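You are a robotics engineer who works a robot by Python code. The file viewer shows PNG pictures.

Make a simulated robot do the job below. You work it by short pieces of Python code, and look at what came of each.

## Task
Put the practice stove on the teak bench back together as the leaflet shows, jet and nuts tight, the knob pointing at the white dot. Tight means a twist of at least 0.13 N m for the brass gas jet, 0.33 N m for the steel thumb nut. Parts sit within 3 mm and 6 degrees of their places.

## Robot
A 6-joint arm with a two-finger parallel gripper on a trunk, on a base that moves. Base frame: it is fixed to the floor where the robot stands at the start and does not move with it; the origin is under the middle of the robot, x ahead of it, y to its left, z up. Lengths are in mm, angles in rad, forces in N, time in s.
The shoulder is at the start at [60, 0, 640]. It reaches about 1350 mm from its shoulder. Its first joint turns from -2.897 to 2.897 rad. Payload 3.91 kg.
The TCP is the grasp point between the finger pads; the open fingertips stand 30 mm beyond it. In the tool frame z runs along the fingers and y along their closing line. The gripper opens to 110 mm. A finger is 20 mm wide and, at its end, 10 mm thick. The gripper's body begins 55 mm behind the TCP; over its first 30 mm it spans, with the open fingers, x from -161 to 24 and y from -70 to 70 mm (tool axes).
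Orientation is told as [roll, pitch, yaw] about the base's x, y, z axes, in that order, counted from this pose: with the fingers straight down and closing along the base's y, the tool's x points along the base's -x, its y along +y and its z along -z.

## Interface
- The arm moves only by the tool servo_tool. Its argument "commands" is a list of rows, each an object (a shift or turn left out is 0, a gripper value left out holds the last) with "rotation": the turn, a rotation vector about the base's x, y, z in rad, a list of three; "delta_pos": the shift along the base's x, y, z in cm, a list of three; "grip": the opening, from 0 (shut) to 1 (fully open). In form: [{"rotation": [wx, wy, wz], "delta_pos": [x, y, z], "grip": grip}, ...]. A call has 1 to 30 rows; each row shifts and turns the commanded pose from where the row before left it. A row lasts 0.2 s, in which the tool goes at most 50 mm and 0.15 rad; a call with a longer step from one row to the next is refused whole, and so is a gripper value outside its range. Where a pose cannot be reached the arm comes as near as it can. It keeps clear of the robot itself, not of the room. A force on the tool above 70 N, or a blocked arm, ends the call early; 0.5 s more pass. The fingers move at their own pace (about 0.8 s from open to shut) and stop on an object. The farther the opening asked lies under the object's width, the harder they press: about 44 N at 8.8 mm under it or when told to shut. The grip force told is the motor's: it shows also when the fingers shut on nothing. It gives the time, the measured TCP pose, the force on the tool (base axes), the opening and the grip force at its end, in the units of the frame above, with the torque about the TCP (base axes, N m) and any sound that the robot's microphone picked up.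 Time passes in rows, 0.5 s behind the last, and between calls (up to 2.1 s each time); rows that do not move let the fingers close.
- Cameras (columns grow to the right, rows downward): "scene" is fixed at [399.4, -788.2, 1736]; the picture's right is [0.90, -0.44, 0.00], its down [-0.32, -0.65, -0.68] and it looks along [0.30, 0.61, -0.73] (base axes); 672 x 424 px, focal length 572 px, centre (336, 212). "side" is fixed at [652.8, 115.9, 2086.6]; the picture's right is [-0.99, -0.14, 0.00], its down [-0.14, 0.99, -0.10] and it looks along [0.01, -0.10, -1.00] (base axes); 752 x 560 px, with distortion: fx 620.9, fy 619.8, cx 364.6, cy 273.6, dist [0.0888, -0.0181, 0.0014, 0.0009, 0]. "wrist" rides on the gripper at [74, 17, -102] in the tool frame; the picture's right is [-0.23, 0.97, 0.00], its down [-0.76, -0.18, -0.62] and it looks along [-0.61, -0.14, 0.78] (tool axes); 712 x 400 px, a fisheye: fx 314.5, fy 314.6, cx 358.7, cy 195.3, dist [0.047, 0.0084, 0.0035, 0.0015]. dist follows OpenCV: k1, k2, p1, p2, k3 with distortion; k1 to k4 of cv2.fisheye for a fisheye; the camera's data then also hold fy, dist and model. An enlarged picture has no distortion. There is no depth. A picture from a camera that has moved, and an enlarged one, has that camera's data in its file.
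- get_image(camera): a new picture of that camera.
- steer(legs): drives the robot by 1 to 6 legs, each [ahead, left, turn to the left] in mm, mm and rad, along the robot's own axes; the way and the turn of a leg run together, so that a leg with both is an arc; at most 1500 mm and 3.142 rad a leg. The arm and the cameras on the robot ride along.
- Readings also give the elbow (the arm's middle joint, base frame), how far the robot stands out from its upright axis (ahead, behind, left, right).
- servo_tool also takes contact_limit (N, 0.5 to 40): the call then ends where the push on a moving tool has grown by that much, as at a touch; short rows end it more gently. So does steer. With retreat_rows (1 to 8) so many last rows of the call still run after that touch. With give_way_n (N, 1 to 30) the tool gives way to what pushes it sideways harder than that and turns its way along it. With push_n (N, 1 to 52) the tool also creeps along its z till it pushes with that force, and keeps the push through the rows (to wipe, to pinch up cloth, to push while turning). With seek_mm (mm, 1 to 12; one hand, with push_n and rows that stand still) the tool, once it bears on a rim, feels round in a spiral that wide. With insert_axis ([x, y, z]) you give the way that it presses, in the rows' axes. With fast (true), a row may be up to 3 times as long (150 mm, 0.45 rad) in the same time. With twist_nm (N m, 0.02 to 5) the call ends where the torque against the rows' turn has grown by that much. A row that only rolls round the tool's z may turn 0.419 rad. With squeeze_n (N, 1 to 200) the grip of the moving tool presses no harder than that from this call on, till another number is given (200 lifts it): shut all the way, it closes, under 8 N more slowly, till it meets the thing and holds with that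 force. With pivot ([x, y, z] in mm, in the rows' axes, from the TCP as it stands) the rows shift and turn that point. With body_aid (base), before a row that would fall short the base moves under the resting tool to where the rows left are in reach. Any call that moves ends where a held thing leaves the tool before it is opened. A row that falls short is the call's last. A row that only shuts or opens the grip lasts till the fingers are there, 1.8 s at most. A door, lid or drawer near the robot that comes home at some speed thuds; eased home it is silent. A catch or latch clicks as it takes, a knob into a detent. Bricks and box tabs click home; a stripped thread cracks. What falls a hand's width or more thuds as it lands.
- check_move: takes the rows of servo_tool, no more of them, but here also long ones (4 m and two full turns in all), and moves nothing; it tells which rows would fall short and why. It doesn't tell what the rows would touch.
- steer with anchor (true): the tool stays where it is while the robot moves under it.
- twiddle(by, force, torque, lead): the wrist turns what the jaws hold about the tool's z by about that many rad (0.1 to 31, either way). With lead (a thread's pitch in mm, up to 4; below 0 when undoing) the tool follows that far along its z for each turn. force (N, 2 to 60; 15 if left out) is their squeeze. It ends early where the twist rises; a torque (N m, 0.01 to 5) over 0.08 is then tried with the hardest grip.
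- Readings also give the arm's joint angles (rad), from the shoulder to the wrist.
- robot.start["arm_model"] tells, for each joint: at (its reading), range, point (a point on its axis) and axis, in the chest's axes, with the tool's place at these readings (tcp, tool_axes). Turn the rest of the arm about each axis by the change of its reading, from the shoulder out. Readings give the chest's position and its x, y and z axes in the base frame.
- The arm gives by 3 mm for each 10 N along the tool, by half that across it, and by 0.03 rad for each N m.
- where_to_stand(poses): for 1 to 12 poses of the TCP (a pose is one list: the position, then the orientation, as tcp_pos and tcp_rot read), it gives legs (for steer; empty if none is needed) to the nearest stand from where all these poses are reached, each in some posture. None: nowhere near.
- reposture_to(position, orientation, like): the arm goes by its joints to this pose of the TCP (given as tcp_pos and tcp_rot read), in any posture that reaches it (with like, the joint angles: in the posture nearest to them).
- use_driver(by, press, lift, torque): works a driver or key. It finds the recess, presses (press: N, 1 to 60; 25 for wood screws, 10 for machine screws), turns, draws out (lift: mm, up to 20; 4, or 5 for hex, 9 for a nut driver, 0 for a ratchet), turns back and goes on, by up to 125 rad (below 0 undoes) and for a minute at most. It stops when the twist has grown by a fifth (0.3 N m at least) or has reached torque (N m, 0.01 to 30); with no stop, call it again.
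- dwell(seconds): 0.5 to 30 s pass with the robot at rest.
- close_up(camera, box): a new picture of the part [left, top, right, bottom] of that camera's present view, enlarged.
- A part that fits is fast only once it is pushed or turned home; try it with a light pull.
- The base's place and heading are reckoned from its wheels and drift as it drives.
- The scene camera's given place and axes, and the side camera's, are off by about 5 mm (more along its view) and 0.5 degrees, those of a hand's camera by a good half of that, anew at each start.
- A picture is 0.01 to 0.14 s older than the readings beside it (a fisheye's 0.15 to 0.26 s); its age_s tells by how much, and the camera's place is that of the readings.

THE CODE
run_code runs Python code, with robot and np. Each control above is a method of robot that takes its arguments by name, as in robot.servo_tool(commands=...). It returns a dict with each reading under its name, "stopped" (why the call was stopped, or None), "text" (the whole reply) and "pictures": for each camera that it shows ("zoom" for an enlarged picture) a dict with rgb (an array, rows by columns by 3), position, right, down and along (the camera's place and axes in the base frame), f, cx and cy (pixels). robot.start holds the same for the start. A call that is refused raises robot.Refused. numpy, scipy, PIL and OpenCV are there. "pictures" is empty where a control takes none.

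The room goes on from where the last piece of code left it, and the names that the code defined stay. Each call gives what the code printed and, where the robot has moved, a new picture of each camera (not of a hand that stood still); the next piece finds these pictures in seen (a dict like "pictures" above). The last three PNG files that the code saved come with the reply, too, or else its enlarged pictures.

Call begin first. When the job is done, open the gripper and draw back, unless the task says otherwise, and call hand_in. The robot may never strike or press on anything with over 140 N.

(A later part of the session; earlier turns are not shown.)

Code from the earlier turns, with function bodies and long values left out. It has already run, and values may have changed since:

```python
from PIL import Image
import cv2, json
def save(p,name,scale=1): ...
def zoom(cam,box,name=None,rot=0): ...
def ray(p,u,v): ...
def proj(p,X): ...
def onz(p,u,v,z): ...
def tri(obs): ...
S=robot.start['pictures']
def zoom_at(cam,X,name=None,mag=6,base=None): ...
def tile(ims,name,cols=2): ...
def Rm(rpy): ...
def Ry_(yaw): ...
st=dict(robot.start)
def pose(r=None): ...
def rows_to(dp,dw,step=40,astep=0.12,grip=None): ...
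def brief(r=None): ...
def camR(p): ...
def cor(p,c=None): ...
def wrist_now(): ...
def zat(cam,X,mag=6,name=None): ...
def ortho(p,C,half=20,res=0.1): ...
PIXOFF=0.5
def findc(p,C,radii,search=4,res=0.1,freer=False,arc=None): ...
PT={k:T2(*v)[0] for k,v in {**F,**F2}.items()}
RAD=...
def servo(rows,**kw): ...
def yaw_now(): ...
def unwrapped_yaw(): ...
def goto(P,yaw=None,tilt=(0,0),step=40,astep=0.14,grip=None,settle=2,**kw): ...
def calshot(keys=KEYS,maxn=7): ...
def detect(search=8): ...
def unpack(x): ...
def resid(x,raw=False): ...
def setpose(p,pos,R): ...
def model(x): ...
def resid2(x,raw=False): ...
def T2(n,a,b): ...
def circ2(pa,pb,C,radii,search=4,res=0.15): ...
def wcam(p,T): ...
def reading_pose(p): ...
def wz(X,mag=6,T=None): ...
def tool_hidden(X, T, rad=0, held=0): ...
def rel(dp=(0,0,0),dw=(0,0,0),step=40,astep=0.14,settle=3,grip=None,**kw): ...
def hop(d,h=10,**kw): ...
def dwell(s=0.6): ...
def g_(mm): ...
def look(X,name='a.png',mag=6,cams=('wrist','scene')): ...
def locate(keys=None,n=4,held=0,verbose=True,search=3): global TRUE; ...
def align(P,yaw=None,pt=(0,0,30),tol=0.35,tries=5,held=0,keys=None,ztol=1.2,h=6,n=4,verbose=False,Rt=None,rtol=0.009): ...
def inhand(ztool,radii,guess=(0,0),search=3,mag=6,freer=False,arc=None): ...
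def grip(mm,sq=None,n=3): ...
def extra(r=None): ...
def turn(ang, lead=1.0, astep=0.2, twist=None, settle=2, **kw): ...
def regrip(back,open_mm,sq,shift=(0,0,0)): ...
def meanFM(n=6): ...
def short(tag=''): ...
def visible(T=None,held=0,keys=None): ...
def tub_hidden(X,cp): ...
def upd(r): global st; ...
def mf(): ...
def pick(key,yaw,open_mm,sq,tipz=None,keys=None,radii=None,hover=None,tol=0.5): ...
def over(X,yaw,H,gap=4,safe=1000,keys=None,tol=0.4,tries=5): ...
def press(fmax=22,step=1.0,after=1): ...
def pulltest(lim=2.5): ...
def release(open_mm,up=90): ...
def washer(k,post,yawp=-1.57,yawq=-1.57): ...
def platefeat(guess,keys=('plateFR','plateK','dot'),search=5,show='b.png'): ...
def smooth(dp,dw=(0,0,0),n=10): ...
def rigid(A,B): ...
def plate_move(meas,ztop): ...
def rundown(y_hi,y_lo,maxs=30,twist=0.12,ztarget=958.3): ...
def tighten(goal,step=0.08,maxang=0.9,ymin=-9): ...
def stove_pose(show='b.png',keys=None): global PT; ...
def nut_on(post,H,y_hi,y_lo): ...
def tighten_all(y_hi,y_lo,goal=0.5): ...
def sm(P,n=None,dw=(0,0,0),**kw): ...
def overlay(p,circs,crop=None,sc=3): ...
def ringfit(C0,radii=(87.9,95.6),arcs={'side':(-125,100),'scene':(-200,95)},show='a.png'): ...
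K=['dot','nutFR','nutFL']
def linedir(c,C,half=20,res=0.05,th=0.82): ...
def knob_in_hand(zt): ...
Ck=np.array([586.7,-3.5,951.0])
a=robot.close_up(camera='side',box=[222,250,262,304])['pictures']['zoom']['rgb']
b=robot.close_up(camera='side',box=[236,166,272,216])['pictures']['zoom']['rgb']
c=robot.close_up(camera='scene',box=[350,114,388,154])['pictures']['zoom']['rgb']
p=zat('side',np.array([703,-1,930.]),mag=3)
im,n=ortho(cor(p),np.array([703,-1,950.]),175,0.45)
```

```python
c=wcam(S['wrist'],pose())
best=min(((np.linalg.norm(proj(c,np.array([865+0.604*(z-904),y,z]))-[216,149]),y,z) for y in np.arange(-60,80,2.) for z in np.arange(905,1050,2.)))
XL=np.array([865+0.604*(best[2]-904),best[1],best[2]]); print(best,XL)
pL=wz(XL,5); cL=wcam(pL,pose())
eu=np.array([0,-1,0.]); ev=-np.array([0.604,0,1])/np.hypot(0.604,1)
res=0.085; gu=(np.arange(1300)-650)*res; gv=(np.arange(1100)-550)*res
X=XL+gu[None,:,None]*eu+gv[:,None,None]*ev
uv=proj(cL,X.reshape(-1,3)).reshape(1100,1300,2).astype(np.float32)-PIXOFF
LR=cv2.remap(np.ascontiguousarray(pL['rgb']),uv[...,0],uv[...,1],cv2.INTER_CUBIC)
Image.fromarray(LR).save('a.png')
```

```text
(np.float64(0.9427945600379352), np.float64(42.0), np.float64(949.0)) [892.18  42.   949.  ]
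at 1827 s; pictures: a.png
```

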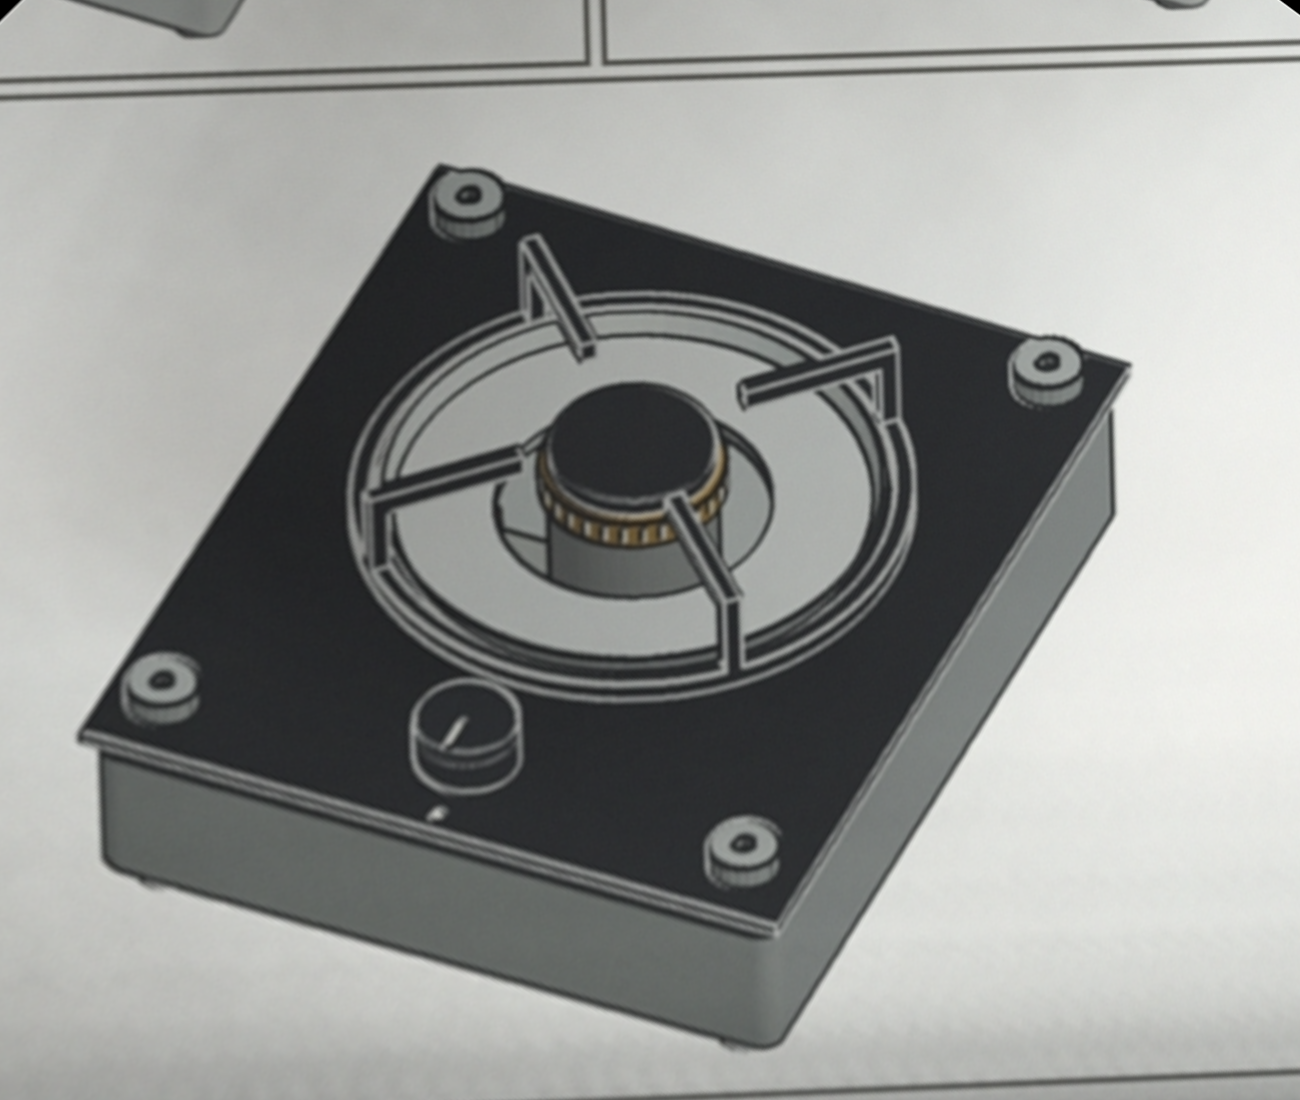

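```python
goto([700,10,1090],1.2,step=25,astep=0.12); goto([592,-3.4,1040],0.0,step=25,astep=0.12); goto([592,-3.4,990],0.0,step=15)
T=align([590.0,-3.4,957.0],0.0,tol=0.8,tries=3,keys=K,h=3,ztol=1.5)
z=(T[0]+T[1]@[0,0,30])[2]; rel((0,0,954.0-z),step=1.5,contact_limit=3)
for i in range(10):
    rel((0,0,-0.8),step=0.4); f=mf(); T=locate(K,verbose=False); print(f,'tip z',(T[0]+T[1]@[0,0,30])[2])
    if f[2]>12 or 'heard' in st['text']: break
rel((0,0,8),step=1.5); rel((0,0,90),step=25)
goto([500,330,1120],0.0,step=35,grip=1.0); dwell(2); brief()
pa=zat('side',Ck,mag=6); pb=zat('scene',Ck,mag=6); obs=[]
for p in (pa,pb):
    a,mu,L,ov=linedir(cor(p),Ck,th=0.7); print('knob line',a,mu,L); obs.append((cor(p),*proj(cor(p),np.r_[mu,Ck[2]])))
print(tri(obs))
obs=[]
for p in (pa,pb):
    X,rs,ov,s=findc(cor(p),PT['dot'],[2.97],search=2,res=0.05,freer=True); obs.append((cor(p),*proj(cor(p),X)))
print('dot',tri(obs))
tile([pa['rgb'],pb['rgb']],'a.png')
```

```text
align err [-1.58  1.3  -3.34] rot [-3.81 -1.14 -2.93]
  align err [ 0.39  0.07 -0.18] rot [-3.5  -1.24 -3.08]
[ 0.05  0.04 -0.18] tip z 952.7842329792244
[-0.36 -0.2   0.04] tip z 952.7976664189375
[-2.39  0.2   2.77] tip z 952.7400159975175
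[0.37 1.33 5.56] tip z 952.6818970290109
[0.98 1.82 8.02] tip z 952.6422479654151
[0.69 1.87 7.82] tip z 952.6893622979917
[-2.23  2.66 10.8 ] tip z 952.6270121390371
[-4.81  0.54 12.94] tip z 952.6970275822516
t 1858.9 p [ 501.   331.8 1119.5] rot [-0.005, 0.002, -0.001] F [0.3, -0.9, -0.2] M [-0.01, 0.01, 0.0] w 110.0 gf 0.0 stop None
knob line 181.85499214246684 [576.59  -3.94] [ 2.56 13.91]
knob line 182.18225240925727 [577.1   -2.53] [ 2.8  14.08]
(array([576.73,  -3.82, 952.31]), [0.059069696519255234, 0.059069696519097416])
dot (array([562.58,  -4.02, 925.77]), [0.08798678059803071, 0.08798678059806873])
at 1859 s; pictures: scene, wrist, side, a.png
```

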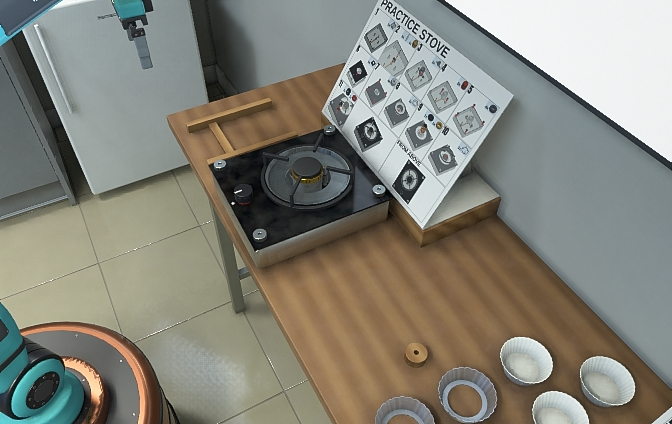

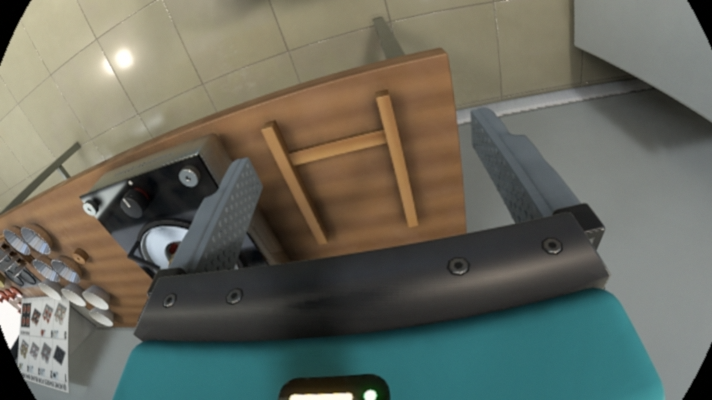

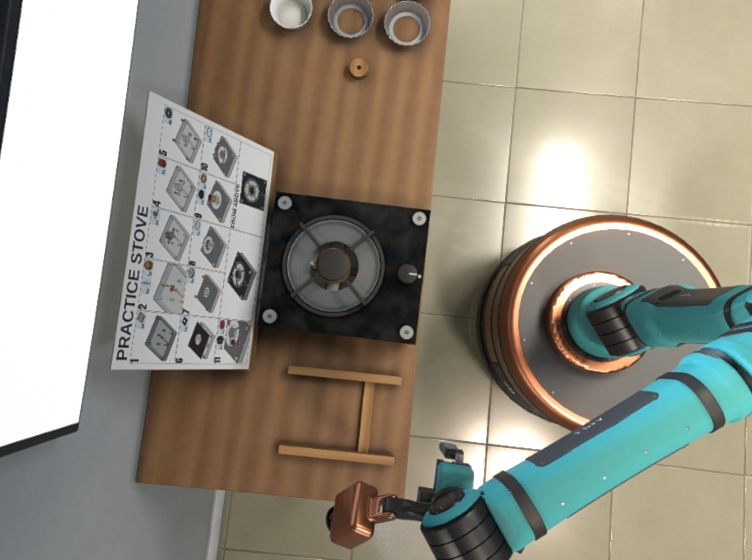

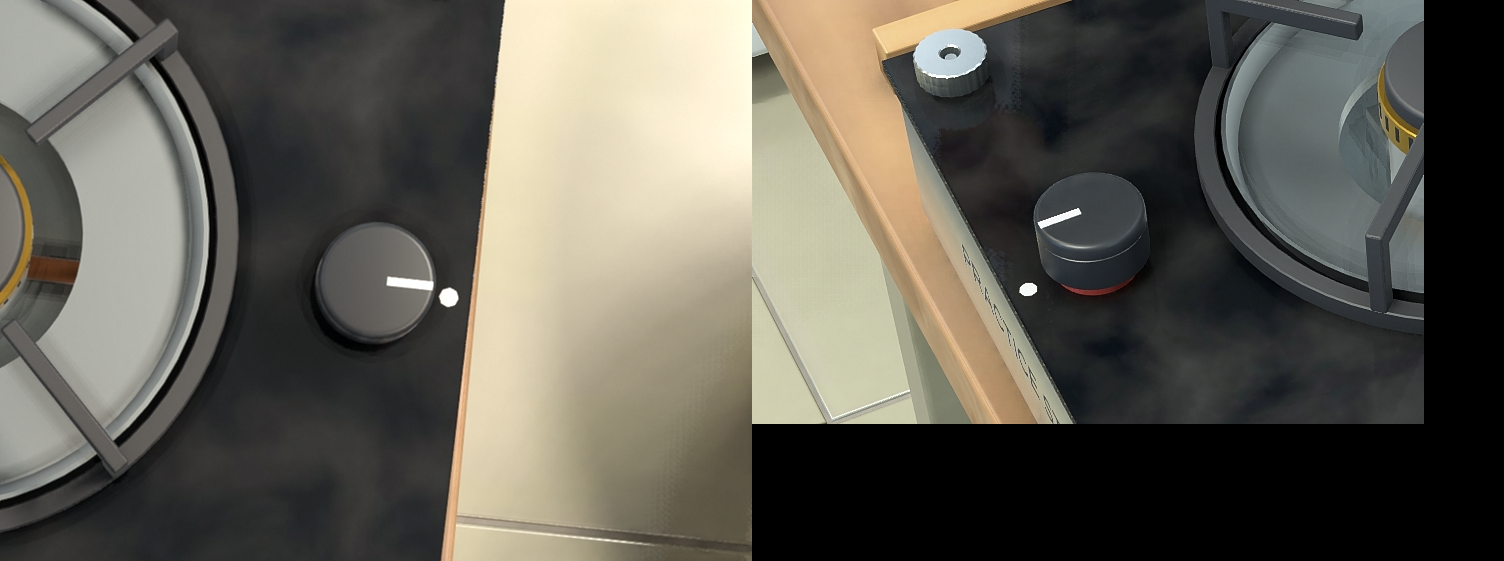

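```python
s0=robot.start['pictures']
n1=robot.get_image(camera='side')['pictures']['side']['rgb']; n2=robot.get_image(camera='scene')['pictures']['scene']['rgb']
tile([s0['side']['rgb'],n1,s0['scene']['rgb'],n2],'a.png',2)
p=zat('side',PT['holder'],mag=6); X,rs,ov,s=findc(cor(p),PT['holder'],RAD['holder'],search=4); print('holder shift',X-PT['holder'])
print(st['tcp_pos'],st['width'])
```

```text
holder shift [-0.45  0.59  0.  ]
[501.0, 331.8, 1119.5] 110.0
at 1859 s; pictures: a.png
```

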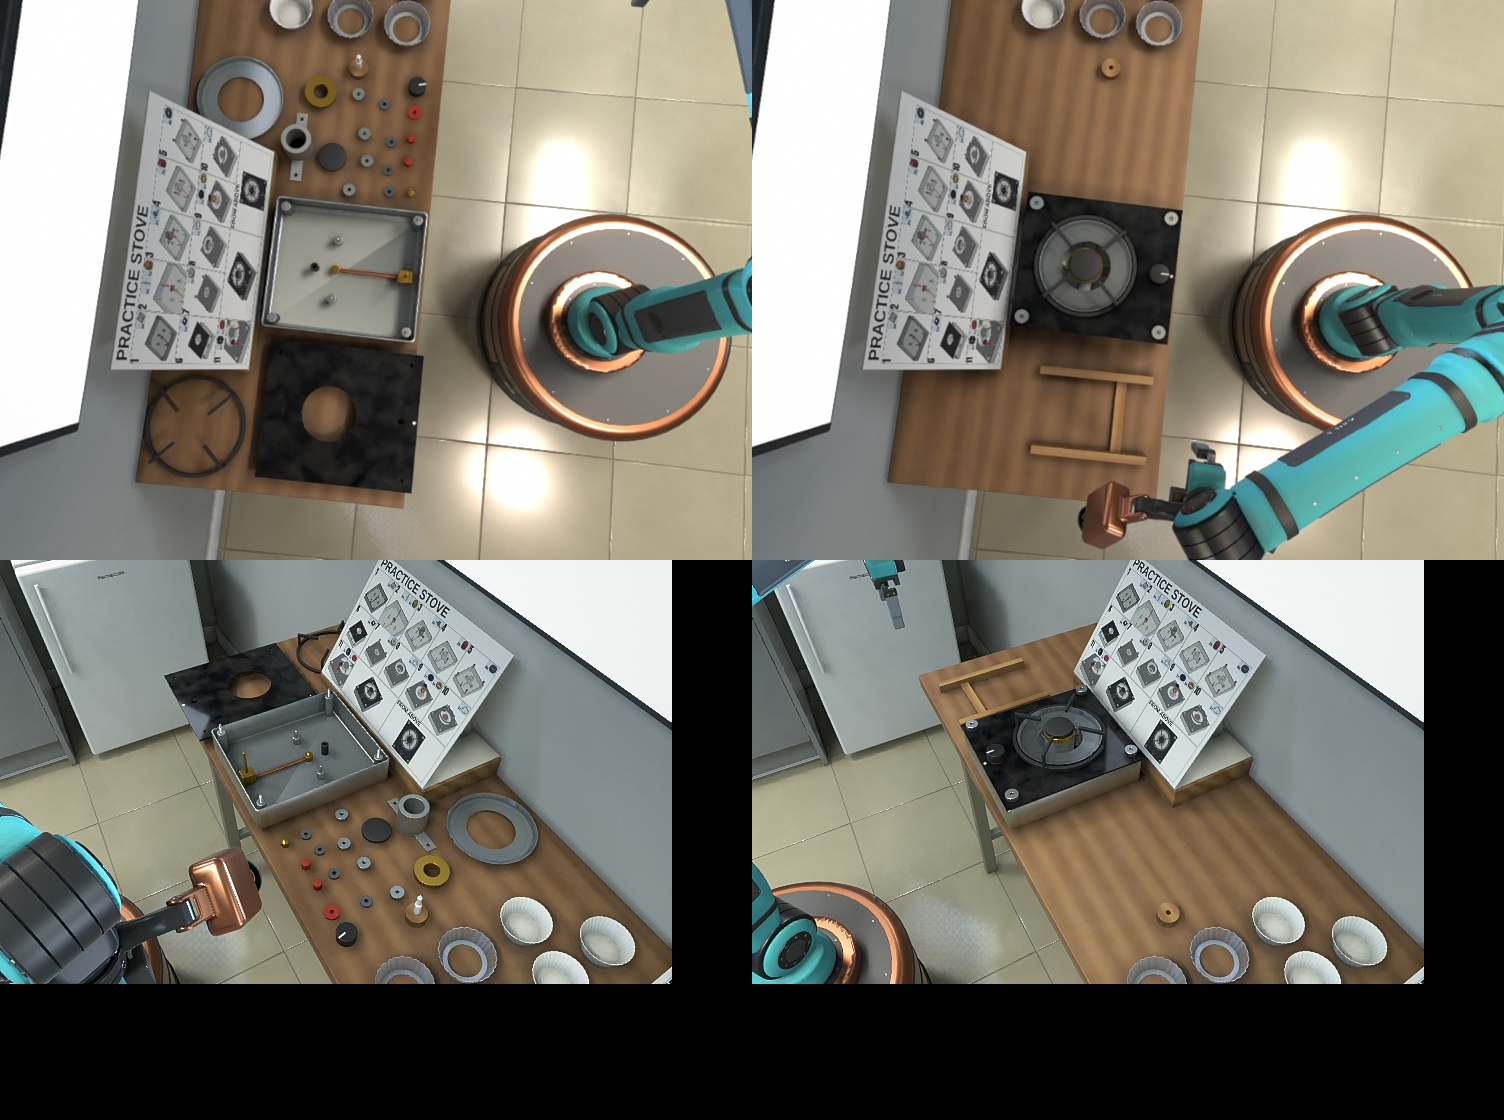

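Request:
hand_in()

```text
Handed in.
```

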